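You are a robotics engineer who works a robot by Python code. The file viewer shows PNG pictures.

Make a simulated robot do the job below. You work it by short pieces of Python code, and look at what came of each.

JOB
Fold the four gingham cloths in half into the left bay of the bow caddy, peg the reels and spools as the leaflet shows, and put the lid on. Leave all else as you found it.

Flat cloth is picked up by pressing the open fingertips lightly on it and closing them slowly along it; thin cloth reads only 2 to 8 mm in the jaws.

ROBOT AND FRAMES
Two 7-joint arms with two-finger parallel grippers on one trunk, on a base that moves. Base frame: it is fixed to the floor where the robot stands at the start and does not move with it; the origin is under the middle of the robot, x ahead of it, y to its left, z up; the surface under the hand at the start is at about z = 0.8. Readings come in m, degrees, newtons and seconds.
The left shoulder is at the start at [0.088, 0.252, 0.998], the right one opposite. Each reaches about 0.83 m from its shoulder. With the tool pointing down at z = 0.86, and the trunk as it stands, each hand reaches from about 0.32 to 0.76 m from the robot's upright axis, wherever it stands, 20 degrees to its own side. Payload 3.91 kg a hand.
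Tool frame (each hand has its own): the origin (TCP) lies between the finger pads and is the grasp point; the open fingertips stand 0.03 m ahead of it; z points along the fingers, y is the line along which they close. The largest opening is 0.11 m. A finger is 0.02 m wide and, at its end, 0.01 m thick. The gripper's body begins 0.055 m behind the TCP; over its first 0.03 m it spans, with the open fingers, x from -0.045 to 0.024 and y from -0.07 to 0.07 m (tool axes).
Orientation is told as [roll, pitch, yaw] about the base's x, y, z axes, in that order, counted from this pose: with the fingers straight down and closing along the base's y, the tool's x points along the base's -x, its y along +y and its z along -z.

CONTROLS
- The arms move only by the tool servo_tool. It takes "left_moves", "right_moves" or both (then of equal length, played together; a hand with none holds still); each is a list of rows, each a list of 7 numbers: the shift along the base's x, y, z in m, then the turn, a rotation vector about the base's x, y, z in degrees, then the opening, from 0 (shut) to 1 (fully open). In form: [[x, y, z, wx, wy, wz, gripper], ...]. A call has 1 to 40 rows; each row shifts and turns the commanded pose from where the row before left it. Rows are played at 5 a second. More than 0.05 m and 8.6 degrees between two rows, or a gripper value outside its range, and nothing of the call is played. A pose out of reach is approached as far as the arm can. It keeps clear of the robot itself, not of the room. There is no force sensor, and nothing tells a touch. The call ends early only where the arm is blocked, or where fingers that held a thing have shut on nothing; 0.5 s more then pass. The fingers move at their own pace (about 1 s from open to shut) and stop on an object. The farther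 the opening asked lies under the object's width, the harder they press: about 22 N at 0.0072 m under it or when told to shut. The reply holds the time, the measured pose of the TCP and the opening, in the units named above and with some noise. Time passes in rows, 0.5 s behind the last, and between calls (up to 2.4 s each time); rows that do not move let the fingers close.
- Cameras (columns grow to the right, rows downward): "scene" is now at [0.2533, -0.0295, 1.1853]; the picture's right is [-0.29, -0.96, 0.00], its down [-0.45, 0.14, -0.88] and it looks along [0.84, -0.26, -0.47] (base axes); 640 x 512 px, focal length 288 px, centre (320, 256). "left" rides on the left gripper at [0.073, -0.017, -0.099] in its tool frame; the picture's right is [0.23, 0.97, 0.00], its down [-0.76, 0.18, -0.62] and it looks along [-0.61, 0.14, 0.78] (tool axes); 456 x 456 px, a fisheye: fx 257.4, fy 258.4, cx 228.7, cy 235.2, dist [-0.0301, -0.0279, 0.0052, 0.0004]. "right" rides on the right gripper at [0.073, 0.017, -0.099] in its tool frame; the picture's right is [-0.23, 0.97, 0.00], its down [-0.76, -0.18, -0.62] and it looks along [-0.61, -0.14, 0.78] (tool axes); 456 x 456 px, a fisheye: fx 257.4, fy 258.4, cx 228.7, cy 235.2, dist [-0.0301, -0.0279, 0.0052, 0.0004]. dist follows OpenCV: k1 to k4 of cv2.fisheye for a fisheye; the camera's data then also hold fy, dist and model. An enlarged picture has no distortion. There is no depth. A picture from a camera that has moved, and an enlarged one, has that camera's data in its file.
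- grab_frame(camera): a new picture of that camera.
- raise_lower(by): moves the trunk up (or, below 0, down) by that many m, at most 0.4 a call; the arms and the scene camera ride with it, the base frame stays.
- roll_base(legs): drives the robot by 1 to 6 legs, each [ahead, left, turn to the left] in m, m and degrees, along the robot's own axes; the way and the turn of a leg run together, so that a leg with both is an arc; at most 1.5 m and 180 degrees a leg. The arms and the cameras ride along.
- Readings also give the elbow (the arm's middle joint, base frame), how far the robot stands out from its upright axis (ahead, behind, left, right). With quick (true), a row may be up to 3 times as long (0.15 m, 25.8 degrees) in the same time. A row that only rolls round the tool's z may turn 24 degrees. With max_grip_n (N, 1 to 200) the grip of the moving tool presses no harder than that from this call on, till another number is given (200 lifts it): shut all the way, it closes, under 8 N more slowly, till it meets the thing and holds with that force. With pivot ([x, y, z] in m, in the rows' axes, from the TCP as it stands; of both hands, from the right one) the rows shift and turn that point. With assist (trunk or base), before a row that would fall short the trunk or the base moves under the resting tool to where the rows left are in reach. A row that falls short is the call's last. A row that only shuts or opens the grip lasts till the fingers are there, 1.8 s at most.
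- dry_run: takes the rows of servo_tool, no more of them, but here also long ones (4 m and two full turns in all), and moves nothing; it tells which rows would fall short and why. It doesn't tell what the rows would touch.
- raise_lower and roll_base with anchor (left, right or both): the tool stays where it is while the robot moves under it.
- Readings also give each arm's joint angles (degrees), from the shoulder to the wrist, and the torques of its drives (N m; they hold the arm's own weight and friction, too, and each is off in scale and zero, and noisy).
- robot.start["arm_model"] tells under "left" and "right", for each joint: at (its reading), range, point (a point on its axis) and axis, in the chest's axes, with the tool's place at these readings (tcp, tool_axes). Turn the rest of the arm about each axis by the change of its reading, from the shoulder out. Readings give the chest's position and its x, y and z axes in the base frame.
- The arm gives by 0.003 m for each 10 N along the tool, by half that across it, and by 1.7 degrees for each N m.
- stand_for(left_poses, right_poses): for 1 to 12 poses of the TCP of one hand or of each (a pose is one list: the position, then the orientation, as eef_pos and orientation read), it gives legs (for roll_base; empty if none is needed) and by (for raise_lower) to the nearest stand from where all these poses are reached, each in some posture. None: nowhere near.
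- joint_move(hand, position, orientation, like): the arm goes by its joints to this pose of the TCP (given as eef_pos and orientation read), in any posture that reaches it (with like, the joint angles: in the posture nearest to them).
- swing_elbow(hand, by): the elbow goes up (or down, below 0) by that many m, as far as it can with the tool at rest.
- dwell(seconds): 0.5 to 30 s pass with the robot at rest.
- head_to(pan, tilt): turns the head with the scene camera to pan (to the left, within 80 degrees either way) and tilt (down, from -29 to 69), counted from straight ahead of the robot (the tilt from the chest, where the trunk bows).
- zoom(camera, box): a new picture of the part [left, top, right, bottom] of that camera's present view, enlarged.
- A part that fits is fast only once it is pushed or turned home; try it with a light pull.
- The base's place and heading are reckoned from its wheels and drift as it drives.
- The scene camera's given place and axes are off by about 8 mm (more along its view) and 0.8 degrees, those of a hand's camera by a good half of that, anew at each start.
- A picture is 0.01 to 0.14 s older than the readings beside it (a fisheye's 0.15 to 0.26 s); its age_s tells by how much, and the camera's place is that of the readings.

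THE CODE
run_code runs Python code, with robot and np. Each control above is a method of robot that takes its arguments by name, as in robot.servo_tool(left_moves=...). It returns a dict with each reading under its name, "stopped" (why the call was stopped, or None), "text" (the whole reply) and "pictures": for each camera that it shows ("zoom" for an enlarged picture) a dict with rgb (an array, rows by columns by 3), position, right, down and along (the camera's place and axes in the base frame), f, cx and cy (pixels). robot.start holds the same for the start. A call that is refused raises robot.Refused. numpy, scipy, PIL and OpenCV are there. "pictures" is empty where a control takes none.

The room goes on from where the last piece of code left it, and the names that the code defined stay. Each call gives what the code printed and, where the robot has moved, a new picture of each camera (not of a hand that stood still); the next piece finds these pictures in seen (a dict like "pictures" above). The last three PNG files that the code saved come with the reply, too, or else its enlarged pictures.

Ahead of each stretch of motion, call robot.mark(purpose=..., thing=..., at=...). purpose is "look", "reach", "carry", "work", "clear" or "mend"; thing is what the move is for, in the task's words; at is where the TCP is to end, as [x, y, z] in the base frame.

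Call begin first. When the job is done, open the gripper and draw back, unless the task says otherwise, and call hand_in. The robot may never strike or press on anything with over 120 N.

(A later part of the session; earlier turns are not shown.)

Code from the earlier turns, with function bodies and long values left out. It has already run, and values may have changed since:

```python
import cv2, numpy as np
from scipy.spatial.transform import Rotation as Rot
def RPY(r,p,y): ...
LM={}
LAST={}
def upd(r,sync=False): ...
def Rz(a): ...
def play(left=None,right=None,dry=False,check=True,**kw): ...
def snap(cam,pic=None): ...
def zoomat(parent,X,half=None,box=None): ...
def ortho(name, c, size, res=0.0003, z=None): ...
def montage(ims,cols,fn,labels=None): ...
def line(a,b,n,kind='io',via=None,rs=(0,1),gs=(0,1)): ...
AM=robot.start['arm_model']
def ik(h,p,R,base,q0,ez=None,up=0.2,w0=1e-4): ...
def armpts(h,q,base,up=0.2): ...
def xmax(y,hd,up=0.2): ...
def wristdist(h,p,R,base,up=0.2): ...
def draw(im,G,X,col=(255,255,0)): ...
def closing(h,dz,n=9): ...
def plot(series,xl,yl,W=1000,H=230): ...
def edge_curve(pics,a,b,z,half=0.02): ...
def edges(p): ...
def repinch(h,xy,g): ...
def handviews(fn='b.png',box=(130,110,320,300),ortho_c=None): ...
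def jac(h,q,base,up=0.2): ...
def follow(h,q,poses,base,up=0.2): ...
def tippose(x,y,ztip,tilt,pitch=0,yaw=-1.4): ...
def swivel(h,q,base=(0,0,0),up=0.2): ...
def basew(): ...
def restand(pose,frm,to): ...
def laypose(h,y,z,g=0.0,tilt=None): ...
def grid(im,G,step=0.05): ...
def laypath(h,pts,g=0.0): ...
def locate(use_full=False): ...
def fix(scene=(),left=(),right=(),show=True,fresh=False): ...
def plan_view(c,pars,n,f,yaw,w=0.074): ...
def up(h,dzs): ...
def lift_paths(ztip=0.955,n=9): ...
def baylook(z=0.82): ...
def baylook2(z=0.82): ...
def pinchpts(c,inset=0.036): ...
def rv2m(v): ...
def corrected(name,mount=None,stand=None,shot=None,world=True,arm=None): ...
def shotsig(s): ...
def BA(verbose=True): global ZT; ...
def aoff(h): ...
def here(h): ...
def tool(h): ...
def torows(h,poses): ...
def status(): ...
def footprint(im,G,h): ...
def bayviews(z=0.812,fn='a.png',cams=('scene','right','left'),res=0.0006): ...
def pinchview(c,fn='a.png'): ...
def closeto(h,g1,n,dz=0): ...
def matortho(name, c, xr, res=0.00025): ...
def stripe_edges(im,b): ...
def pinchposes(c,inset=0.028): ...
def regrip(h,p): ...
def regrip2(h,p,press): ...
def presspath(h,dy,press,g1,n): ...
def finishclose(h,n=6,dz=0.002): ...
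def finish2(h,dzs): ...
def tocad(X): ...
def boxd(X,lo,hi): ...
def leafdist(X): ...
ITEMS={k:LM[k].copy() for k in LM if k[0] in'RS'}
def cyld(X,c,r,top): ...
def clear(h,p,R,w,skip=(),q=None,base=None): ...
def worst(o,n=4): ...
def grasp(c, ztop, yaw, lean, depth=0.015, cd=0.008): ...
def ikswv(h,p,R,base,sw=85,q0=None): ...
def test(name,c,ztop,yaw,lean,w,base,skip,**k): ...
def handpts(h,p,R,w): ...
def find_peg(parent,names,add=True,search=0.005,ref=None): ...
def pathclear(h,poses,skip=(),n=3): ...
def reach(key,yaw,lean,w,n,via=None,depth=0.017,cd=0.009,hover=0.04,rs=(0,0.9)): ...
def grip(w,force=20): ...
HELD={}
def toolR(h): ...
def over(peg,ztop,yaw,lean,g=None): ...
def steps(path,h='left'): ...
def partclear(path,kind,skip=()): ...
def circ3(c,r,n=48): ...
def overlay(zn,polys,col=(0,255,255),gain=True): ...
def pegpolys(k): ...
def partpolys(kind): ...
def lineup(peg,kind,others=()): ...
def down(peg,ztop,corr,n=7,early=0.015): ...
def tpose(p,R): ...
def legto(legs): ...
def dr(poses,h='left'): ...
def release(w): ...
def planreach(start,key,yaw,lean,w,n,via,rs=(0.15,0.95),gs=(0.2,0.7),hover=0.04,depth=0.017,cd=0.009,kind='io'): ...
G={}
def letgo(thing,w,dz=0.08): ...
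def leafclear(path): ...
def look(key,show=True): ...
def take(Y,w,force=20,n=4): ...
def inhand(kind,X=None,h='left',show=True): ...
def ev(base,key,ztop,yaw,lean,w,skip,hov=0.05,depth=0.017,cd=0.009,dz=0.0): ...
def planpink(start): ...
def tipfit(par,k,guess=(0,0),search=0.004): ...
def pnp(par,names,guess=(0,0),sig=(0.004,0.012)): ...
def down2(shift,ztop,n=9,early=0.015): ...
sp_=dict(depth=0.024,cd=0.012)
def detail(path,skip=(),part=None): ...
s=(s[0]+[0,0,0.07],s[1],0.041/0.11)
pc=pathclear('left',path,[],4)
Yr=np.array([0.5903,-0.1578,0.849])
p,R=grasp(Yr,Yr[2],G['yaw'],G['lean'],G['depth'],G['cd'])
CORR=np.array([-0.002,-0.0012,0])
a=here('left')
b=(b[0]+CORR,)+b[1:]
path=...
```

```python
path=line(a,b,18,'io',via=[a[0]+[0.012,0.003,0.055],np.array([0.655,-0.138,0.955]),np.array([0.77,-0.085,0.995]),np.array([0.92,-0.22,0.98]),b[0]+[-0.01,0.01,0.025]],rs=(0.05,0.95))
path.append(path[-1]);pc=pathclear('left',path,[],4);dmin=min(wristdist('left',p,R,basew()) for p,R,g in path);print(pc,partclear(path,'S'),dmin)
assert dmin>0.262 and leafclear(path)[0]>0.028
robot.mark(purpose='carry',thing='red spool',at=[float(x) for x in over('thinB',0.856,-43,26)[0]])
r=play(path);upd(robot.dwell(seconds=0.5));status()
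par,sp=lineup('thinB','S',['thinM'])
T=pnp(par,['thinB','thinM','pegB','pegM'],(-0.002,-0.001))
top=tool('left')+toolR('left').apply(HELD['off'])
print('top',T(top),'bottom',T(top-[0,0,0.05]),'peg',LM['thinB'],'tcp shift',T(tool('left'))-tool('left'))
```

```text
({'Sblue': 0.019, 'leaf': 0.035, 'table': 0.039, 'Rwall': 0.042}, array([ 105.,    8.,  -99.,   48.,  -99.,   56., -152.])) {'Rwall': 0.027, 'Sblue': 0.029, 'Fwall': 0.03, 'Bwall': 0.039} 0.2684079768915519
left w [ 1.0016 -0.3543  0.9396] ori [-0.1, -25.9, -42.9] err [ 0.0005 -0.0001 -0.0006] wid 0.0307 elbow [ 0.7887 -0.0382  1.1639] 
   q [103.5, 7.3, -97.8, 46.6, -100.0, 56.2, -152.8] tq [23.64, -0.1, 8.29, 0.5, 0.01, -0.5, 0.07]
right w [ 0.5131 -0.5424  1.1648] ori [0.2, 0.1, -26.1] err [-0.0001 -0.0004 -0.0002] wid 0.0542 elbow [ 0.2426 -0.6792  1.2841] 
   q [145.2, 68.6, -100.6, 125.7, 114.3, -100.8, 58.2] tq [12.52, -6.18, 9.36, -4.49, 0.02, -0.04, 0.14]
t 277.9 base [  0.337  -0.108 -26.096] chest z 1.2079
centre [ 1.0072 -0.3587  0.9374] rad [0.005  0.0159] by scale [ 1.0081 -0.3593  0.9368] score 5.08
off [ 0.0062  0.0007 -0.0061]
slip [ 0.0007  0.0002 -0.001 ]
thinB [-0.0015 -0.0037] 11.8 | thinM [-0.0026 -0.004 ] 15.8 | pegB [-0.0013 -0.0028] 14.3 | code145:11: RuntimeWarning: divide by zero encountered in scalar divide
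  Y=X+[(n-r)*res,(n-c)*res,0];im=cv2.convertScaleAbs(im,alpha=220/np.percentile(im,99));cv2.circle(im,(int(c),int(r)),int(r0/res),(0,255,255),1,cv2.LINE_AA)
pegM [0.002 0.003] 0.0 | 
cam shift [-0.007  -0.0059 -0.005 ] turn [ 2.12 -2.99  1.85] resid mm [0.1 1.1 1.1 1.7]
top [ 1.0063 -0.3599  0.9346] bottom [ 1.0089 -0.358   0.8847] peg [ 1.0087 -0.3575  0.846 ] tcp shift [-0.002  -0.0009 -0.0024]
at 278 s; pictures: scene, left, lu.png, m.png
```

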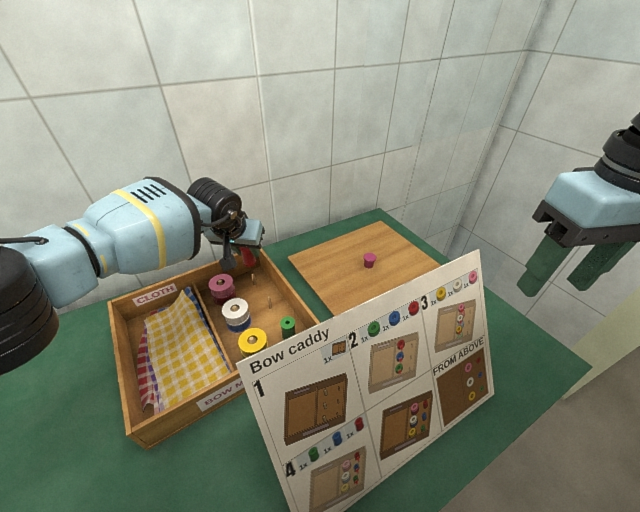

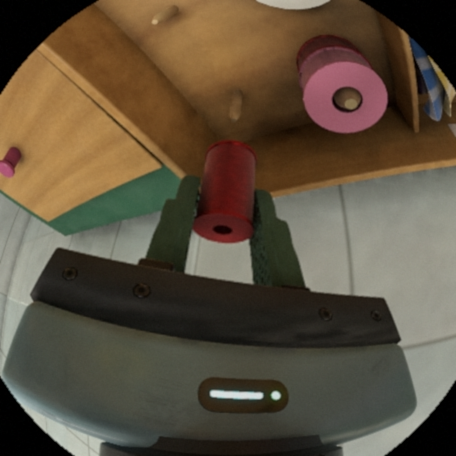

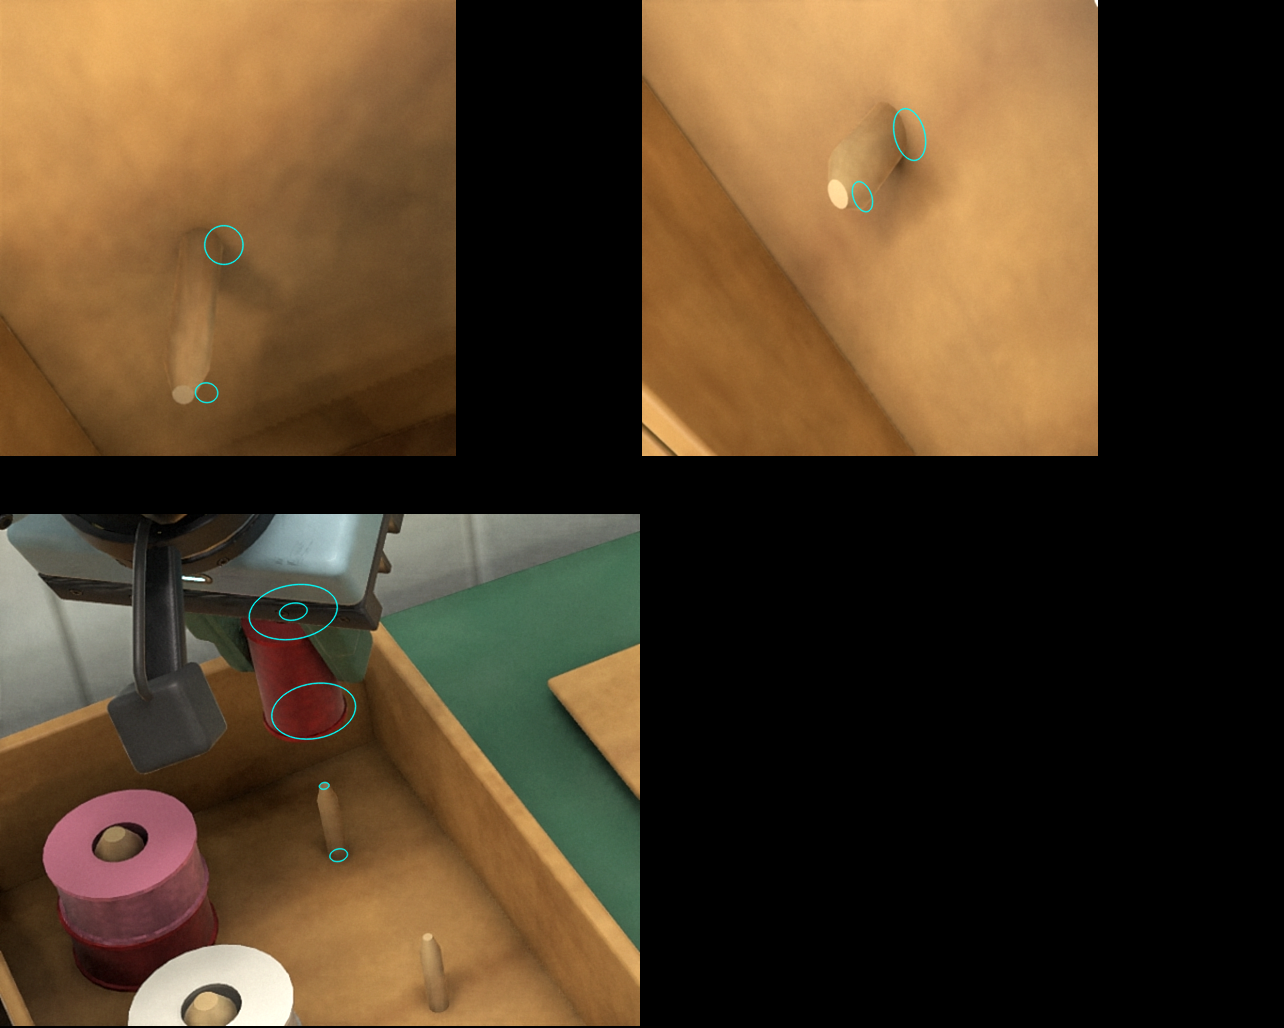

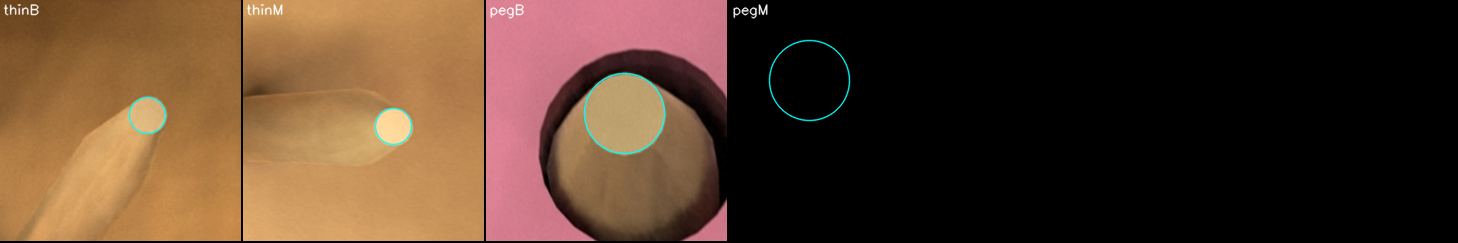

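```python
T=pnp(par,['thinB','thinM','pegB'],(-0.002,-0.003))
top=tool('left')+toolR('left').apply(HELD['off'])
print('top',T(top),'bottom',T(top-[0,0,0.05]),'peg',LM['thinB'],'tcp shift',T(tool('left'))-tool('left'))
zn=zoomat(par,top-[0,0,0.03],half=62);im=overlay(zn,partpolys('S'))
zb=zoomat(par,top-[0,0,0.05],half=38);im2=overlay(zb,partpolys('S')+[circ3(top-[0,0,0.048],0.016)])
zs_=zoomat(sp,top-[0,0,0.05],half=50);o,_=ortho(zs_,top-[0,0,0.05],0.06,0.000125);o=cv2.convertScaleAbs(o,alpha=2);cv2.circle(o,(240,240),128,(0,255,255),1,cv2.LINE_AA)
montage([im,im2,o],3,'lu.png')
for k in('thinB','thinM','pegB'): print(k,np.round(tipfit(sp,k)[0]-LM[k],4))
```

```text
thinB [-0.0014 -0.0037] 11.8 | thinM [-0.0027 -0.004 ] 15.7 | pegB [-0.0013 -0.0028] 13.8 | 
cam shift [ 0.0021  0.0025 -0.002 ] turn [ 0.16 -0.21  0.01] resid mm [0.1 0.1 0.1]
top [ 1.0104 -0.3566  0.9349] bottom [ 1.0105 -0.3565  0.8849] peg [ 1.0087 -0.3575  0.846 ] tcp shift [ 0.0023  0.0027 -0.0019]
thinB [ 0.0001 -0.0002  0.    ]
thinM [ 0.0003 -0.0003  0.    ]
pegB [-0.0001 -0.0002  0.    ]
at 278 s; pictures: m.png, lu.png
```

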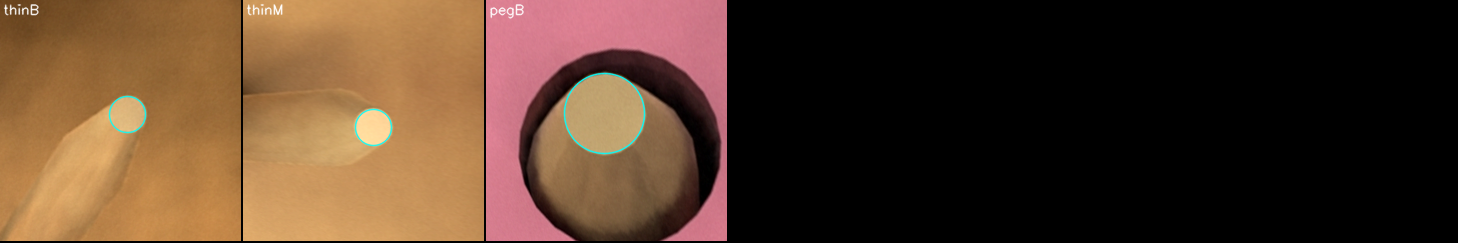

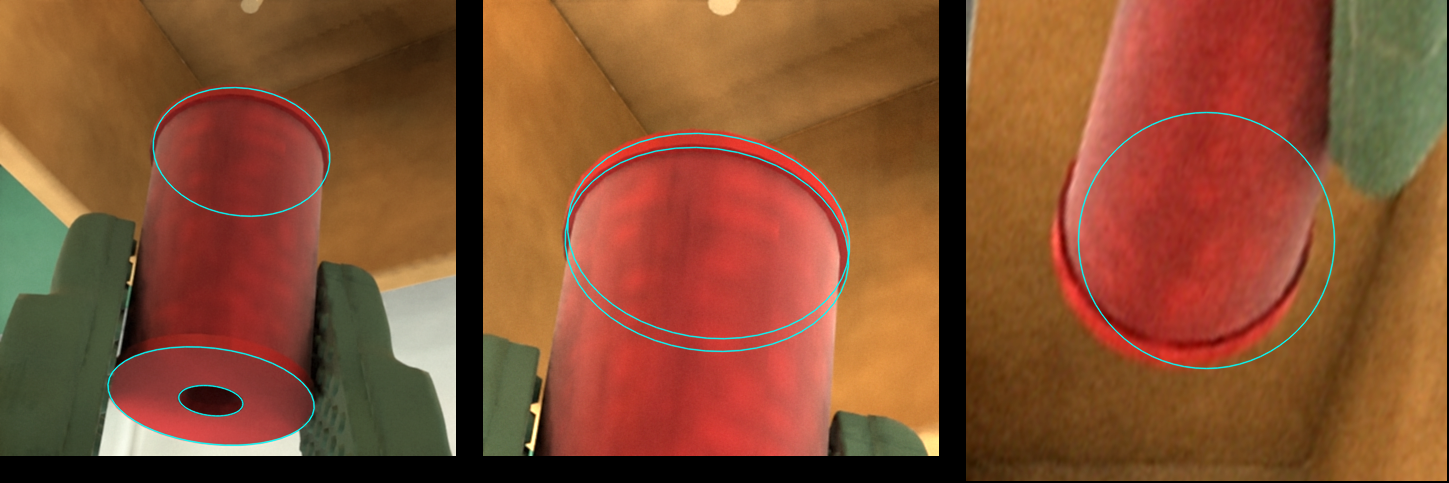

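```python
path=down2((-0.0015,-0.0009),0.8567);print(np.round(path[-1][0],4));print(pathclear('left',path,['thinB'],3))
r=play(path);status()
```

```text
[ 0.9996 -0.3551  0.8595]
({'Rwall': 0.015, 'floor': 0.023, 'RredP': 0.024}, array([  96.,    3.,  -99.,   38., -101.,   49., -156.]))
left w [ 1.0005 -0.355   0.8601] ori [-0.2, -26.0, -42.8] err [0.0009 0.0001 0.0006] wid 0.0307 elbow [ 0.7677 -0.0611  1.118 ] 
   q [95.6, 2.2, -98.4, 35.3, -100.6, 49.1, -157.7] tq [22.06, -1.23, 5.27, 0.31, 0.1, -0.46, -0.09]
right w [ 0.5129 -0.5423  1.165 ] ori [0.2, 0.1, -26.1] err [-0.0003 -0.0003  0.    ] wid 0.0542 elbow [ 0.2426 -0.6792  1.2841] 
   q [145.2, 68.6, -100.6, 125.7, 114.3, -100.8, 58.2] tq [11.94, -6.41, 9.39, -4.37, -0.03, 0.0, 0.13]
t 280.1 base [  0.337  -0.108 -26.096] chest z 1.208
at 280 s; pictures: scene, left
```

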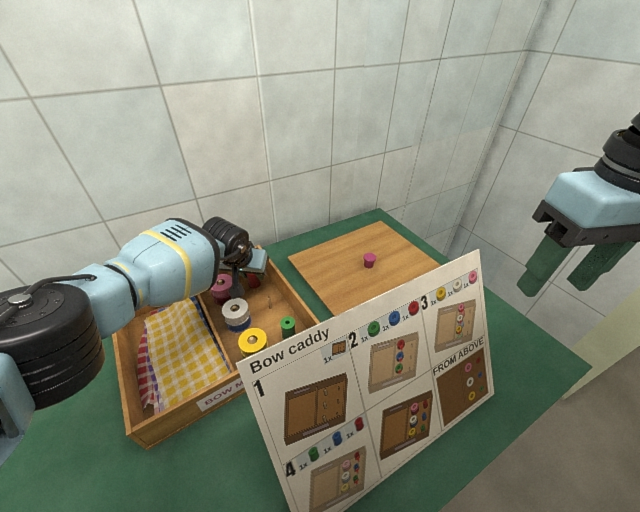

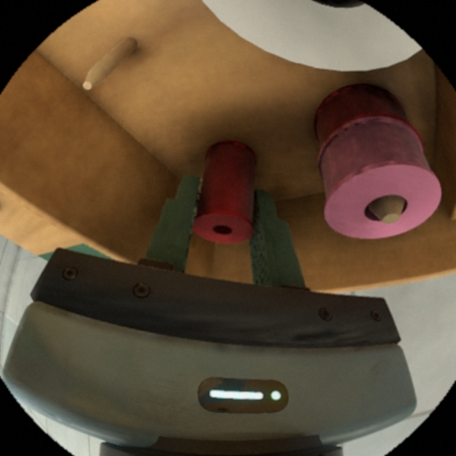

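```python
ITEMS['SredP']=np.r_[LM['thinB'][:2],0.856]
letgo('red spool',0.041,0.075);status()
par=snap('left');sp=snap('scene')
print({k:np.round(LM[k],4) for k in('lidFL','lidFR','lidNL','lidNR','knob','cBRt','cFRt','cBLt','cFLt')})
z1=zoomat(par,LM['knob']-[0,0,0.015],half=38);z2=zoomat(par,LM['lidFL'],half=38);z3=zoomat(sp,LM['knob']-[0,0,0.015],half=30);z4=zoomat(sp,LM['lidFL'],half=40)
montage([overlay(z,[]) for z in(z1,z3,z2,z4)],2,'lid.png')
```

```text
left w [ 1.0005 -0.3545  0.9341] ori [-0.1, -26.0, -42.8] err [ 0.0009  0.0006 -0.0004] wid 0.0406 elbow [ 0.7887 -0.0381  1.161 ] 
   q [103.0, 7.2, -97.8, 46.5, -100.4, 55.8, -152.5] tq [24.08, -1.17, 8.4, 0.25, 0.09, -0.42, -0.01]
right w [ 0.5131 -0.5424  1.1647] ori [0.2, 0.1, -26.1] err [-0.0001 -0.0004 -0.0003] wid 0.0542 elbow [ 0.2426 -0.6792  1.2841] 
   q [145.2, 68.6, -100.6, 125.7, 114.3, -100.8, 58.2] tq [12.84, -6.61, 9.59, -4.37, 0.03, -0.13, 0.17]
t 281.8 base [  0.337  -0.108 -26.096] chest z 1.2079
{'lidFL': array([ 1.0317, -0.4717,  0.83  ]), 'lidFR': array([ 1.0172, -0.8157,  0.83  ]), 'lidNL': array([ 0.7387, -0.4684,  0.83  ]), 'lidNR': array([ 0.7288, -0.831 ,  0.8034]), 'knob': array([ 0.8885, -0.6526,  0.842 ]), 'cBRt': array([ 1.068 , -0.4075,  0.8773]), 'cFRt': array([ 0.7596, -0.4021,  0.8763]), 'cBLt': array([ 1.0749, -0.049 ,  0.8771]), 'cFLt': array([ 0.7649, -0.0432,  0.8788])}
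at 282 s; pictures: scene, left, lid.png
```

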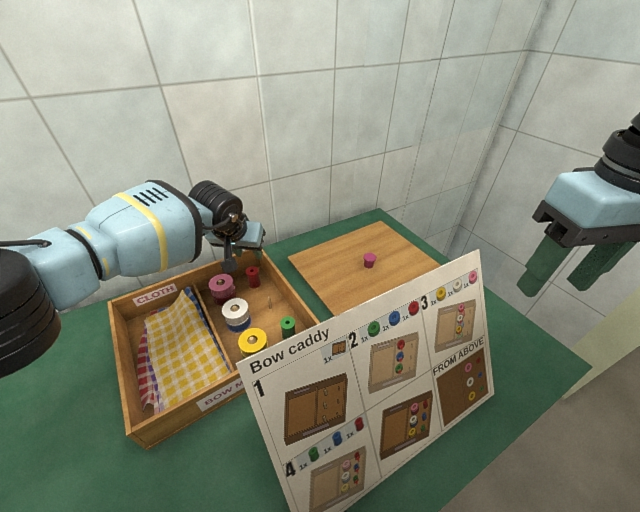

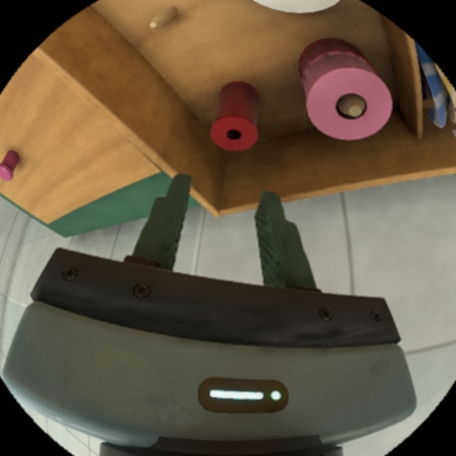

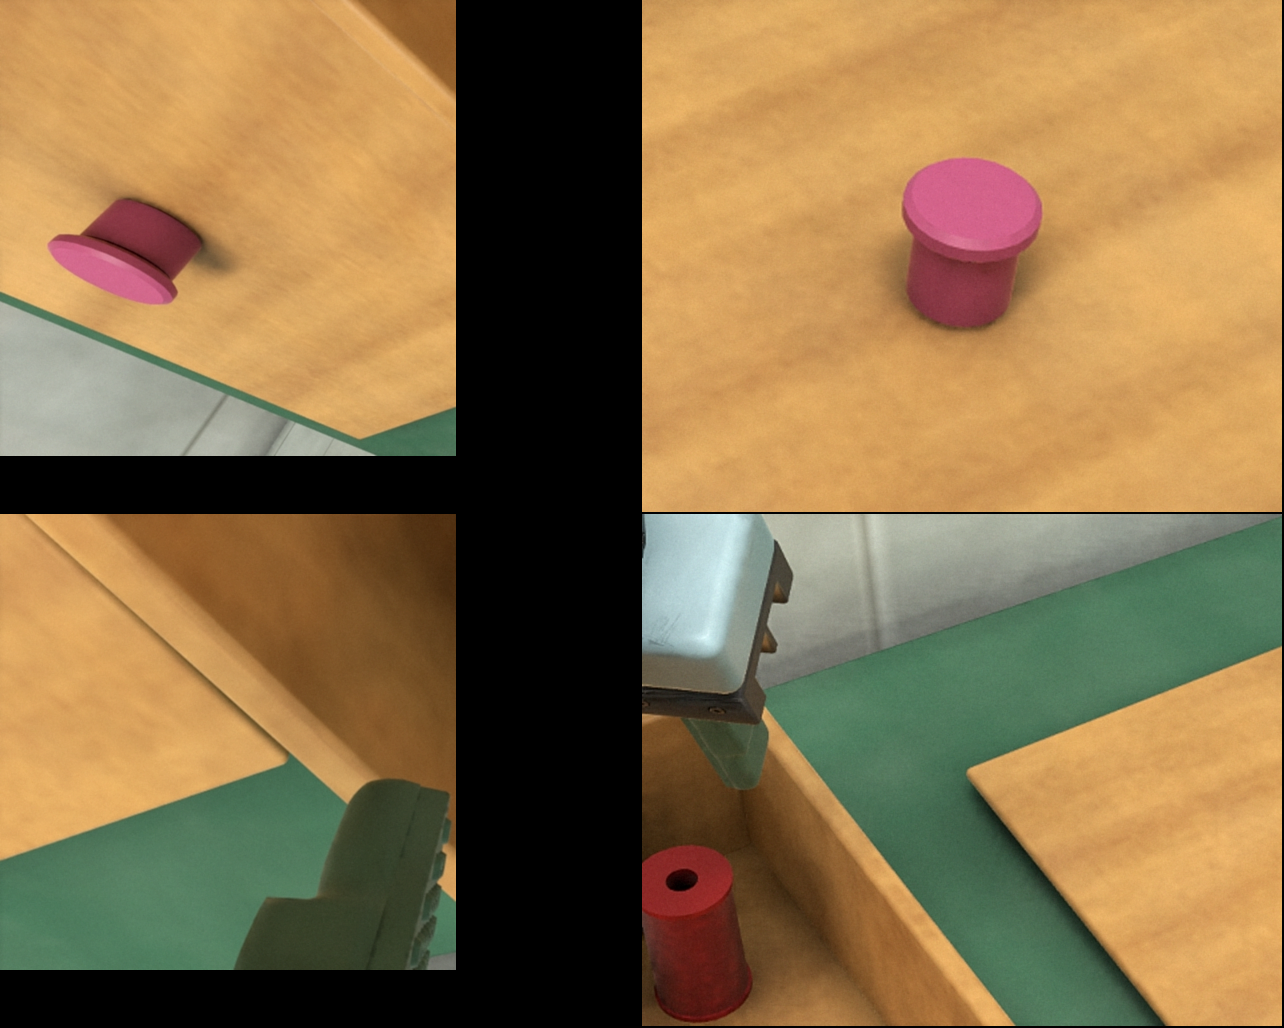

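```python
print(robot.dry_run(left_moves=[[0,0,0.001,0,0,0,0.37]])['text'][:200]);print({k:v for k,v in LAST.items() if 'trunk' in k or 'chest' in k or 'stand' in k or 'head' in k})
```

```text
every row is in reach
{'trunk travel left (down, up)': [-0.458, 0.056], 'robot x, y, heading': [0.3243, -0.1053, -26.1], 'stands out': [0.74, 0.28, 0.34, 0.62], 'chest position': [0.3447, -0.1181, 1.2079], 'chest axes': [[0.847, -0.4158, -0.3311], [0.4407, 0.8977, 0.0], [0.2972, -0.146, 0.9436]], 'head pan, tilt': [-8.1, 42.0]}
at 282 s; pictures: scene
```

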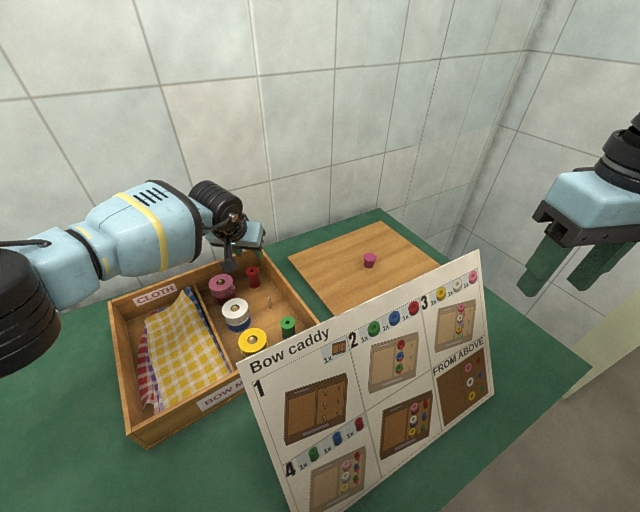

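```python
UPS=[0,0.2,0.255];BOW=[35.86,19.48,12.0];CX=[0.0721,0.0249,0.008];CZ=[1.0094,1.2072,1.262]
TR={'up':0.2}
def chest(base,up=None):
    up=TR['up'];bow=np.radians(np.interp(up,UPS,BOW));c=np.array([np.interp(up,UPS,CX),0,np.interp(up,UPS,CZ)])
    R=Rz(np.radians(base[2]));return R.apply(c)+[base[0],base[1],0],R.as_matrix()@Rot.from_rotvec([0,bow,0]).as_matrix()
qr0=np.array(LAST['right_joint angles'])
def lidtest(base,yaw,lean,sws=(70,90,100)):
    R=Rz(np.radians(yaw))*RPY(0,-lean,0);out=[]
    W=[np.array([0.889,-0.6525,0.845]),np.array([0.889,-0.6525,0.95]),np.array([0.9,-0.44,0.96]),np.array([0.917,-0.2255,0.917])]
    for sw in sws:
        row=[]
        for p in W:
            q,e=ikswv('right',p,R,base,sw,q0=[100,10,100,70,100,70,50]);row.append(leafdist(armpts('right',q,base)[:24]) if e<0.002 else -1)
        out.append(np.round(row,3))
    print(TR['up'],np.round(base,3),'d',[round(wristdist('right',p,R,base),3) for p in(W[0],W[3])],dict(zip(sws,[list(map(float,o)) for o in out])))
for u in(0.2,0.255):
    TR['up']=u
    for y,hd in((-0.15,0),(-0.22,0),(-0.29,0),(-0.36,0),(-0.3,15)):
        lidtest((xmax(y,hd),y,hd),0,0)
TR['up']=0.2
print(qr0,swivel('right',qr0))
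```

```text
0.2 [ 0.38 -0.15  0.  ] d [np.float64(0.553), np.float64(0.532)] {70: [0.169, 0.217, 0.225, -1.0], 90: [0.169, 0.217, 0.225, -1.0], 100: [0.169, 0.218, 0.225, -1.0]}
0.2 [ 0.374 -0.22   0.   ] d [np.float64(0.531), np.float64(0.564)] {70: [0.175, 0.22, -1.0, -1.0], 90: [0.175, 0.22, -1.0, -1.0], 100: [0.175, 0.22, -1.0, -1.0]}
0.2 [ 0.368 -0.29   0.   ] d [np.float64(0.517), np.float64(0.604)] {70: [0.177, 0.221, -1.0, -1.0], 90: [0.177, 0.221, -1.0, -1.0], 100: [0.177, 0.221, -1.0, -1.0]}
0.2 [ 0.362 -0.36   0.   ] d [np.float64(0.513), np.float64(0.648)] {70: [0.176, 0.221, -1.0, -1.0], 90: [0.176, 0.221, -1.0, -1.0], 100: [0.176, 0.221, -1.0, -1.0]}
0.2 [ 0.323 -0.3   15.   ] d [np.float64(0.502), np.float64(0.582)] {70: [0.183, 0.224, -1.0, -1.0], 90: [0.183, 0.224, -1.0, -1.0], 100: [0.183, 0.224, -1.0, -1.0]}
0.255 [ 0.38 -0.15  0.  ] d [np.float64(0.586), np.float64(0.56)] {70: [0.181, 0.243, 0.241, -1.0], 90: [0.181, 0.243, 0.241, -1.0], 100: [0.181, 0.243, 0.241, -1.0]}
0.255 [ 0.374 -0.22   0.   ] d [np.float64(0.565), np.float64(0.591)] {70: [0.19, 0.247, -1.0, -1.0], 90: [0.19, 0.247, -1.0, -1.0], 100: [0.19, 0.247, -1.0, -1.0]}
0.255 [ 0.368 -0.29   0.   ] d [np.float64(0.553), np.float64(0.628)] {70: [0.189, 0.245, -1.0, -1.0], 90: [0.19, 0.245, -1.0, -1.0], 100: [0.19, 0.245, -1.0, -1.0]}
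0.255 [ 0.362 -0.36   0.   ] d [np.float64(0.549), np.float64(0.671)] {70: [0.184, 0.238, -1.0, -1.0], 90: [0.184, 0.238, -1.0, -1.0], 100: [0.184, 0.239, -1.0, -1.0]}
0.255 [ 0.323 -0.3   15.   ] d [np.float64(0.536), np.float64(0.609)] {70: [0.203, 0.255, 0.233, -1.0], 90: [0.203, 0.255, 0.233, -1.0], 100: [0.203, 0.255, 0.233, -1.0]}
[ 145.2   68.6 -100.6  125.7  114.3 -100.8   58.2] (np.float64(90.97136356499072), np.float64(0.2700584699350322))
at 282 s; pictures: none, as the robot has not moved
```

```python
print(np.array(AM['right']['range']).T)
def lidtest(base,yaw,lean,sws=(50,70,90,100)):
    R=Rz(np.radians(yaw))*RPY(0,-lean,0);out=[];qq=[]
    W=[np.array([0.889,-0.6525,0.845]),np.array([0.889,-0.6525,0.95]),np.array([0.9,-0.44,0.96]),np.array([0.917,-0.2255,0.917])]
    for sw in sws:
        row=[]
        for p in W:
            q,e=ikswv('right',p,R,base,sw,q0=[110,20,-100,70,100,-70,100]);row.append(leafdist(armpts('right',q,base)[:24]) if e<0.002 else -1)
            if sw==90: qq.append(np.round(q))
        out.append(np.round(row,3))
    print(TR['up'],np.round(base,3),'d',[round(float(wristdist('right',p,R,base)),3) for p in(W[0],W[3])],dict(zip(sws,[list(map(float,o)) for o in out])),qq[0],qq[3])
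for u in(0.2,0.255):
    TR['up']=u
    for y,hd in((-0.08,0),(-0.15,0),(-0.22,0),(-0.29,0),(-0.3,15)):
        lidtest((xmax(y,hd),y,hd),30,0)
TR['up']=0.2
```

```text
[[ -66.  -23. -147.    2. -164. -115. -172.]
 [ 170.  147.  147.  144.  164.  115.  172.]]
0.2 [ 0.386 -0.08   0.   ] d [0.584, 0.507] {50: [0.114, 0.173, 0.214, 0.187], 70: [0.079, 0.144, 0.174, 0.151], 90: [0.041, 0.102, 0.112, 0.102], 100: [0.022, 0.08, 0.076, 0.074]} [ 78.  61. -70.  60.  81. -76. -32.] [100.  29. -93.  87.  82. -83.  28.]
0.2 [ 0.38 -0.15  0.  ] d [0.553, 0.532] {50: [0.129, 0.183, 0.213, 0.18], 70: [0.093, 0.155, 0.175, 0.147], 90: [0.052, 0.112, 0.115, 0.103], 100: [0.033, 0.088, 0.08, 0.081]} [ 79.  61. -73.  72.  79. -76. -20.] [101.  18. -94.  79.  83. -82.  31.]
0.2 [ 0.374 -0.22   0.   ] d [0.531, 0.564] {50: [0.15, 0.202, 0.208, 0.17], 70: [0.121, 0.175, 0.172, 0.141], 90: [0.092, 0.138, 0.117, 0.104], 100: [0.079, 0.118, 0.087, 0.084]} [ 82.  57. -78.  79.  78. -76.  -8.] [101.   7. -94.  68.  84. -82.  32.]
0.2 [ 0.368 -0.29   0.   ] d [0.517, 0.604] {50: [0.17, 0.214, 0.202, 0.154], 70: [0.15, 0.191, 0.167, 0.13], 90: [0.128, 0.161, 0.119, 0.103], 100: [0.117, 0.143, 0.093, 0.088]} [ 86.  52. -83.  84.  77. -77.   2.] [101.  -7. -95.  51.  86. -82.  29.]
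0.2 [ 0.323 -0.3   15.   ] d [0.502, 0.582] {50: [0.168, 0.196, 0.201, 0.163], 70: [0.148, 0.187, 0.168, 0.137], 90: [0.124, 0.156, 0.12, 0.106], 100: [0.113, 0.139, 0.093, 0.089]} [ 68.  68. -64.  88.  76. -77.   3.] [101.  12. -93.  61.  85. -82.  34.]
0.255 [ 0.386 -0.08   0.   ] d [0.615, 0.536] {50: [0.117, 0.188, 0.224, 0.216], 70: [0.092, 0.159, 0.188, 0.18], 90: [0.066, 0.125, 0.135, 0.13], 100: [0.053, 0.106, 0.105, 0.102]} [ 69.  52. -71.  45.  81. -71. -39.] [ 88.  26. -94.  78.  79. -78.  24.]
0.255 [ 0.38 -0.15  0.  ] d [0.586, 0.56] {50: [0.133, 0.2, 0.231, 0.209], 70: [0.102, 0.168, 0.198, 0.176], 90: [0.065, 0.129, 0.141, 0.133], 100: [0.046, 0.106, 0.106, 0.109]} [ 68.  53. -73.  59.  78. -71. -25.] [ 89.  15. -95.  70.  81. -77.  26.]
0.255 [ 0.374 -0.22   0.   ] d [0.565, 0.591] {50: [0.15, 0.212, 0.237, 0.196], 70: [0.121, 0.184, 0.203, 0.167], 90: [0.088, 0.147, 0.146, 0.133], 100: [0.07, 0.126, 0.114, 0.114]} [ 70.  50. -78.  68.  76. -71. -13.] [ 89.   3. -96.  57.  83. -77.  26.]
0.255 [ 0.368 -0.29   0.   ] d [0.553, 0.628] {50: [0.169, 0.225, 0.236, 0.164], 70: [0.147, 0.202, 0.2, 0.148], 90: [0.121, 0.172, 0.15, 0.127], 100: [0.107, 0.153, 0.122, 0.117]} [ 74.  46. -83.  72.  75. -71.  -2.] [ 88. -14. -97.  35.  86. -77.  20.]
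0.255 [ 0.323 -0.3   15.   ] d [0.536, 0.609] {50: [0.178, 0.226, 0.238, 0.185], 70: [0.155, 0.207, 0.203, 0.162], 90: [0.127, 0.176, 0.152, 0.135], 100: [0.113, 0.156, 0.124, 0.12]} [ 58.  61. -65.  78.  73. -72.  -1.] [ 89.   7. -94.  48.  84. -77.  27.]
at 282 s; pictures: none, as the robot has not moved
```

```python
LMb=LM['Sblue'].copy();LM['Sb2']=ITEMS['Sblue'].copy()
sp_=dict(depth=0.022,cd=0.011)
for lean in(6,8,10):
    for yaw in(-85,-78,-70,-62):
        p,R=grasp(LM['Sb2'],0.849,yaw,lean,**sp_);pt,_=grasp(LMb,0.846,yaw,lean,**sp_)
        q,e=ikswv('left',p+[0,0,0.036],R,basew(),q0=[97,10,-110,130,-120,75,-80])
        print(lean,yaw,'d',round(wristdist('left',p,R,basew()),3),round(wristdist('left',p+[0,0,0.036],R,basew()),3),np.round(q[3]),round(e,4),worst(clear('left',pt,R,0.046,['Sblue']),1),worst(clear('left',pt+[0,0,0.036],R,0.046,['Sblue']),1),worst(clear('left',pt+[0.04,0.01,0.05],R,0.046,['Sblue']),1),round(wristdist('left',p+[0.04,0.01,0.05],R,basew()),3))
del LM['Sb2']
for lean in(6,8): ev(basew(),'thinM',0.856,-46,lean,0.041,['thinM'],0.085,**sp_)
```

```text
6 -85 d 0.291 0.273 141.0 0.0 {'leaf': 0.011} {'leaf': 0.015} {'leaf': 0.023} 0.268
6 -78 d 0.291 0.273 141.0 0.0 {'leaf': 0.017} {'leaf': 0.022} {'leaf': 0.025} 0.268
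6 -70 d 0.291 0.273 141.0 0.0 {'leaf': 0.021} {'leaf': 0.028} {'leaf': 0.027} 0.268
6 -62 d 0.291 0.274 140.0 0.0 {'leaf': 0.023} {'leaf': 0.034} {'leaf': 0.028} 0.268
8 -85 d 0.285 0.267 142.0 0.0 {'leaf': 0.014} {'leaf': 0.018} {'leaf': 0.025} 0.262
8 -78 d 0.285 0.267 142.0 0.0 {'leaf': 0.019} {'leaf': 0.025} {'leaf': 0.028} 0.262
8 -70 d 0.285 0.267 142.0 0.0 {'leaf': 0.023} {'leaf': 0.031} {'leaf': 0.03} 0.261
8 -62 d 0.286 0.268 142.0 0.0 {'leaf': 0.023} {'leaf': 0.036} {'leaf': 0.028} 0.262
10 -85 d 0.28 0.261 143.0 0.0 {'leaf': 0.017} {'leaf': 0.021} {'leaf': 0.028} 0.256
10 -78 d 0.28 0.261 143.0 0.0 {'leaf': 0.022} {'leaf': 0.028} {'leaf': 0.031} 0.256
10 -70 d 0.28 0.262 143.0 0.0 {'leaf': 0.026} {'leaf': 0.034} {'leaf': 0.032} 0.255
10 -62 d 0.281 0.263 143.0 0.0 {'leaf': 0.023} {'leaf': 0.036} {'leaf': 0.028} 0.256
thinM yaw -46 lean 6 d [0.62  0.605] e [0. 0.] [  98.   -0. -100.   41.  -93.   70. -156.] {'Rwall': 0.01, 'RblueP': 0.023, 'pegM': 0.041}
thinM yaw -46 lean 8 d [0.613 0.598] e [0. 0.] [  98.    2. -100.   46.  -95.   68. -154.] {'Rwall': 0.011, 'RblueP': 0.022, 'pegM': 0.04}
at 282 s; pictures: none, as the robot has not moved
```

```python
s=here('left')
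path=planreach(s,'Sblue',-66,7,0.048,16,[np.array([0.99,-0.335,0.965]),np.array([0.88,-0.16,0.975]),np.array([0.75,-0.03,0.98]),np.array([0.64,-0.105,0.93]),np.array([0.575,-0.148,0.905])],rs=(0.05,0.7),hover=0.037,**sp_)
path.append(path[-1]);detail(path,[]);print(steps(path));print(play(path,dry=True)[:300])
```

```text
[ 0.992 -0.342  0.944] [ -0. -26. -43.] d 0.593 j4 56 j7 -147 {'Rwall': 0.047, 'Bwall': 0.053} 
[ 0.979 -0.322  0.95 ] [  0. -25. -44.] d 0.571 j4 65 j7 -144 {'pegB': 0.057, 'RredP': 0.059} 
[ 0.961 -0.297  0.956] [  0. -24. -46.] d 0.546 j4 75 j7 -142 {'pegB': 0.061, 'RredP': 0.065} 
[ 0.939 -0.268  0.96 ] [  1. -22. -48.] d 0.515 j4 84 j7 -141 {'pegM': 0.063, 'RblueP': 0.068} 
[ 0.912 -0.236  0.963] [  1. -20. -51.] d 0.481 j4 94 j7 -140 {'pegM': 0.07, 'RblueP': 0.071} 
[ 0.881 -0.204  0.965] [  1. -18. -53.] d 0.444 j4 104 j7 -139 {'pile': 0.075, 'RgreenP': 0.079} 
[ 0.845 -0.173  0.965] [  1. -15. -56.] d 0.404 j4 113 j7 -137 {'Fwall': 0.072, 'pile': 0.074} 
[ 0.804 -0.145  0.962] [  1. -13. -59.] d 0.364 j4 122 j7 -135 {'Fwall': 0.052, 'pile': 0.072} 
[ 0.76  -0.124  0.956] [  1. -10. -62.] d 0.325 j4 130 j7 -132 {'Fwall': 0.048, 'leaf': 0.055} 
[ 0.714 -0.113  0.948] [  0.  -8. -65.] d 0.293 j4 137 j7 -127 {'leaf': 0.043, 'Fwall': 0.044} 
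[ 0.67  -0.113  0.937] [ -0.  -7. -66.] d 0.268 j4 142 j7 -118 {'leaf': 0.038, 'Fwall': 0.065} 
[ 0.631 -0.121  0.926] [ -0.  -7. -66.] d 0.255 j4 142 j7 -98 {'leaf': 0.042, 'armleaf': 0.062} 
[ 0.598 -0.133  0.915] [ -0.  -7. -66.] d 0.253 j4 142 j7 -78 {'Sblue': 0.041, 'leaf': 0.042} 
[ 0.571 -0.145  0.906] [ -0.  -7. -66.] d 0.258 j4 142 j7 -88 {'Sblue': 0.026, 'leaf': 0.039} 
[ 0.55  -0.156  0.899] [ -0.  -7. -66.] d 0.265 j4 142 j7 -88 {'Sblue': 0.019, 'leaf': 0.036} 
[ 0.534 -0.163  0.894] [ -0.  -7. -66.] d 0.27 j4 142 j7 -88 {'Sblue': 0.017, 'leaf': 0.035} 
[ 0.534 -0.163  0.894] [ -0.  -7. -66.] d 0.27 j4 142 j7 -88 {'Sblue': 0.017, 'leaf': 0.035} 
(array([0.018, 0.025, 0.031, 0.037, 0.042, 0.045, 0.048, 0.049, 0.049, 0.048, 0.045, 0.041, 0.037, 0.031, 0.025, 0.018, 0.   ]), array([0. , 1. , 2.4, 2.9, 3.2, 3.5, 3.7, 3.8, 3.8, 3.7, 1.6, 0. , 0. , 0. , 0. , 0. , 0. ]))
every row is in reach
at 282 s; pictures: scene
```

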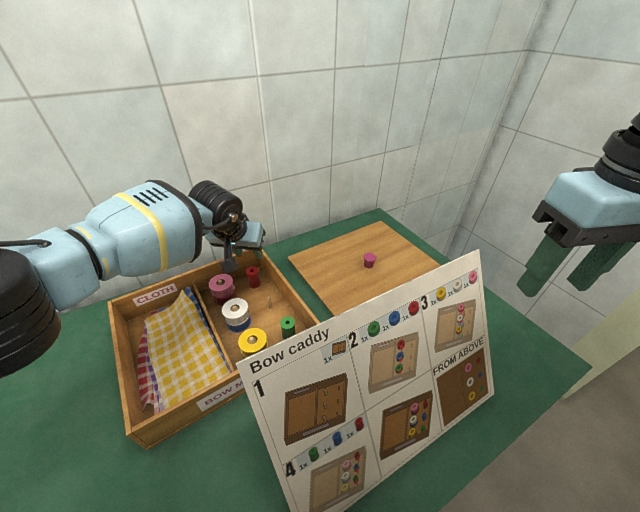

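```python
path=planreach(s,'Sblue',-66,7,0.048,17,[np.array([0.99,-0.335,0.965]),np.array([0.88,-0.16,0.985]),np.array([0.73,-0.04,0.985]),np.array([0.66,-0.11,0.875]),np.array([0.58,-0.152,0.892])],rs=(0.05,0.7),hover=0.036,**sp_)
path.append(path[-1]);detail(path[7:],[]);pc=pathclear('left',path,[],4);dmin=min(wristdist('left',p,R,basew()) for p,R,g in path);print(pc,dmin,steps(path)[0].max())
assert dmin>0.261 and leafclear(path)[0]>0.028 and min(pc[0].values())>0.009
robot.mark(purpose='reach',thing='blue spool',at=[float(x) for x in G['p']])
r=play(path);status();Y,Ys=look('Sblue')
```

```text
[ 0.823 -0.162  0.96 ] [  1. -14. -58.] d 0.385 j4 47 j7 -152 {'Fwall': 0.056, 'pile': 0.07} 
[ 0.783 -0.139  0.952] [  1. -12. -60.] d 0.349 j4 47 j7 -183 {'Fwall': 0.043, 'pile': 0.063} 
[ 0.742 -0.124  0.941] [  0.  -9. -63.] d 0.317 j4 47 j7 -186 {'Fwall': 0.032, 'leaf': 0.044} 
[ 0.701 -0.117  0.928] [  0.  -7. -66.] d 0.294 j4 47 j7 -188 {'Fwall': 0.034, 'leaf': 0.037} 
[ 0.662 -0.119  0.914] [ -0.  -7. -66.] d 0.275 j4 47 j7 -206 {'leaf': 0.03, 'armleaf': 0.058} 
[ 0.627 -0.128  0.903] [ -0.  -7. -66.] d 0.267 j4 47 j7 -206 {'leaf': 0.031, 'Sblue': 0.055} 
[ 0.597 -0.139  0.896] [ -0.  -7. -66.] d 0.265 j4 47 j7 -206 {'Sblue': 0.023, 'leaf': 0.032} 
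[ 0.571 -0.15   0.892] [ -0.  -7. -66.] d 0.267 j4 47 j7 -206 {'Sblue': 0.012, 'leaf': 0.032} 
[ 0.55  -0.158  0.892] [ -0.  -7. -66.] d 0.269 j4 47 j7 -206 {'Sblue': 0.012, 'leaf': 0.033} 
[ 0.534 -0.163  0.893] [ -0.  -7. -66.] d 0.271 j4 47 j7 -206 {'Sblue': 0.016, 'leaf': 0.035} 
[ 0.534 -0.163  0.893] [ -0.  -7. -66.] d 0.271 j4 47 j7 -206 {'Sblue': 0.016, 'leaf': 0.035} 
({'Sblue': 0.012, 'leaf': 0.03, 'Fwall': 0.032, 'Rwall': 0.046}, array([  96.,   13., -110.,  141., -123.,   87.,  -89.])) 0.2654819327509825 0.046
left w [ 0.5339 -0.1625  0.8923] ori [0.0, -7.2, -66.1] err [ 0.      0.0002 -0.0005] wid 0.0465 elbow [0.7949 0.0008 1.117 ] 
   q [96.5, 13.4, -110.3, 140.9, -123.2, 85.7, -88.7] tq [12.91, -0.47, 6.81, 4.52, 0.06, -0.27, -0.05]
right w [ 0.513  -0.5425  1.1649] ori [0.2, 0.1, -26.0] err [-0.0002 -0.0005 -0.0001] wid 0.0542 elbow [ 0.2426 -0.6792  1.2841] 
   q [145.3, 68.6, -100.5, 125.7, 114.3, -100.9, 58.2] tq [12.45, -5.99, 9.51, -4.34, 0.02, 0.02, 0.1]
t 285.6 base [  0.337  -0.108 -26.096] chest z 1.2077
Sblue seen [ 0.5322 -0.1642  0.849 ] off [-0.0026  0.0006  0.    ] rad [0.005  0.0159] by scale [ 0.5326 -0.1647  0.8481] score 5.82
at 286 s; pictures: scene, left, ih.png
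```

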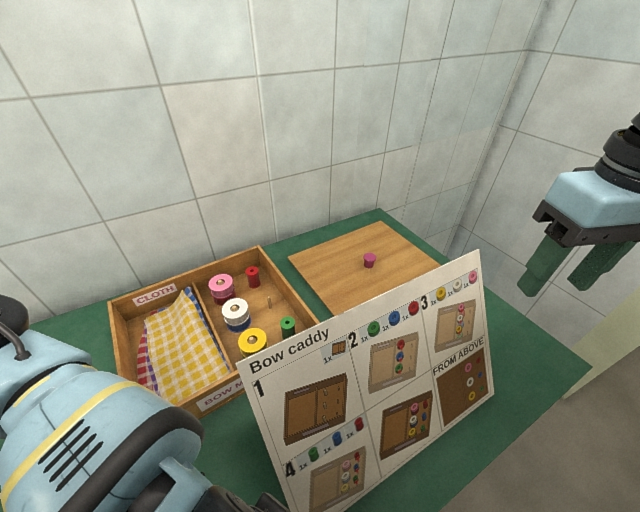

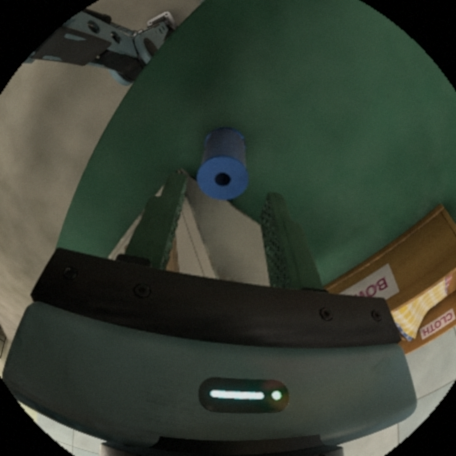

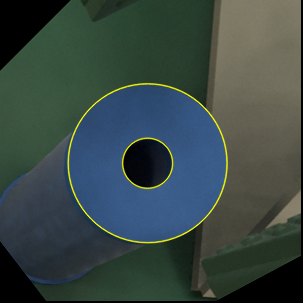

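```python
take(np.array([0.5326,-0.1647,0.8485]),0.032)
CORR=np.array([-0.0025,-0.0015,0])
a=here('left');b=over('thinM',0.846+0.05+0.05,-47,7);b=(b[0]+CORR,)+b[1:]
path=line(a,b,17,'io',via=[a[0]+[0.002,0.002,0.05],np.array([0.60,-0.135,0.87]),np.array([0.675,-0.08,0.94]),np.array([0.76,-0.07,1.04]),np.array([0.88,-0.24,0.98]),b[0]+[-0.008,0.015,0.02]],rs=(0.3,0.95))
path.append(path[-1]);detail(path,[],'S');print(steps(path));print(play(path,dry=True)[:300])
```

```text
({'leaf': 0.026, 'table': 0.03, 'armleaf': 0.065}, array([  93.,   13., -115.,  138., -129.,   84.,  -89.]))
width 0.031 err [ 0.0003  0.0002 -0.0004]
centre [ 0.5339 -0.165   0.8485] rad [0.005 0.016] by scale [ 0.534  -0.1653  0.8482] score 5.23
off [ 0.0025  0.0007 -0.0081]
[ 0.536 -0.16   0.871] [  0.  -7. -66.] d 0.28 j4 139 j7 -89 {'leaf': 0.03, 'table': 0.044} {'leaf': 0.026, 'Fwall': 0.209, 'floor': 0.209, 'div': 0.213}
[ 0.551 -0.153  0.883] [  0.  -7. -66.] d 0.27 j4 141 j7 -91 {'leaf': 0.034, 'table': 0.056} {'leaf': 0.035, 'Fwall': 0.194, 'floor': 0.195, 'div': 0.2}
[ 0.573 -0.144  0.893] [  0.  -7. -66.] d 0.263 j4 143 j7 -95 {'leaf': 0.036, 'table': 0.066} {'leaf': 0.045, 'Fwall': 0.172, 'floor': 0.175, 'div': 0.182}
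[ 0.599 -0.134  0.904] [  0.  -7. -66.] d 0.258 j4 143 j7 -101 {'leaf': 0.038, 'armleaf': 0.07} {'leaf': 0.059, 'Fwall': 0.146, 'floor': 0.152, 'div': 0.161}
[ 0.63  -0.126  0.919] [  0.  -7. -66.] d 0.26 j4 143 j7 -108 {'leaf': 0.037, 'armleaf': 0.067} {'leaf': 0.075, 'Fwall': 0.116, 'floor': 0.128, 'pile': 0.136}
[ 0.663 -0.123  0.935] [ -0.  -7. -66.] d 0.272 j4 141 j7 -116 {'leaf': 0.03, 'armleaf': 0.068} {'Fwall': 0.082, 'leaf': 0.091, 'pile': 0.104, 'Lwall': 0.108}
[ 0.7   -0.126  0.952] [  0.  -7. -64.] d 0.294 j4 136 j7 -122 {'leaf': 0.025, 'Fwall': 0.06} {'Fwall': 0.048, 'pile': 0.075, 'Lwall': 0.086, 'div': 0.099}
[ 0.737 -0.139  0.966] [  0.  -7. -61.] d 0.326 j4 130 j7 -127 {'leaf': 0.03, 'Fwall': 0.058} {'Fwall': 0.031, 'pile': 0.058, 'Lwall': 0.084, 'div': 0.086}
[ 0.772 -0.16   0.976] [  0.  -7. -59.] d 0.364 j4 122 j7 -132 {'leaf': 0.049, 'Fwall': 0.067} {'Fwall': 0.041, 'pile': 0.061, 'div': 0.081, 'RgreenP': 0.095}
[ 0.804 -0.186  0.982] [  0.  -7. -57.] d 0.405 j4 113 j7 -135 {'leaf': 0.062, 'Fwall': 0.074} {'Fwall': 0.05, 'pile': 0.066, 'RgreenP': 0.076, 'div': 0.079}
[ 0.831 -0.216  0.983] [  0.  -7. -55.] d 0.445 j4 103 j7 -137 {'Fwall': 0.085, 'leaf': 0.087} {'RgreenP': 0.066, 'pile': 0.067, 'pegF': 0.068, 'Fwall': 0.068}
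[ 0.854 -0.246  0.981] [ -0.  -7. -52.] d 0.482 j4 94 j7 -140 {'pegF': 0.086, 'leaf': 0.09} {'pegF': 0.061, 'RgreenP': 0.064, 'RblueP': 0.067, 'pile': 0.069}
[ 0.872 -0.275  0.978] [  0.  -7. -51.] d 0.515 j4 84 j7 -142 {'pegM': 0.085, 'pegF': 0.085} {'pegM': 0.057, 'RblueP': 0.06, 'RgreenP': 0.061, 'pegF': 0.062}
[ 0.887 -0.302  0.973] [ -0.  -7. -49.] d 0.544 j4 75 j7 -144 {'pegM': 0.078, 'RblueP': 0.082} {'pegM': 0.052, 'RblueP': 0.055, 'RgreenP': 0.063, 'pegF': 0.07}
[ 0.897 -0.325  0.967] [  0.  -7. -48.] d 0.568 j4 67 j7 -146 {'pegM': 0.076, 'RblueP': 0.077} {'RblueP': 0.051, 'pegM': 0.054, 'Rwall': 0.064, 'thinM': 0.066}
[ 0.905 -0.343  0.961] [  0.  -7. -47.] d 0.587 j4 59 j7 -149 {'Rwall': 0.063, 'RblueP': 0.074} {'Rwall': 0.045, 'RblueP': 0.052, 'thinM': 0.058, 'pegM': 0.061}
[ 0.909 -0.355  0.954] [  0.  -7. -47.] d 0.6 j4 53 j7 -152 {'Rwall': 0.051, 'RblueP': 0.072} {'Rwall': 0.031, 'thinM': 0.051, 'RblueP': 0.054, 'pegM': 0.066}
[ 0.909 -0.355  0.954] [  0.  -7. -47.] d 0.6 j4 53 j7 -152 {'Rwall': 0.051, 'RblueP': 0.072} {'Rwall': 0.031, 'thinM': 0.051, 'RblueP': 0.054, 'pegM': 0.066}
(array([0.015, 0.021, 0.026, 0.03 , 0.035, 0.038, 0.04 , 0.042, 0.042, 0.042, 0.04 , 0.038, 0.035, 0.03 , 0.026, 0.021, 0.015, 0.   ]), array([0. , 0. , 0. , 0. , 0. , 0.2, 2.2, 2.3, 2.3, 2.3, 2.2, 2.1, 1.9, 1.7, 1.4, 0.5, 0. , 0. ]))
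every row is in reach
at 287 s; pictures: scene, left, ih.png
```

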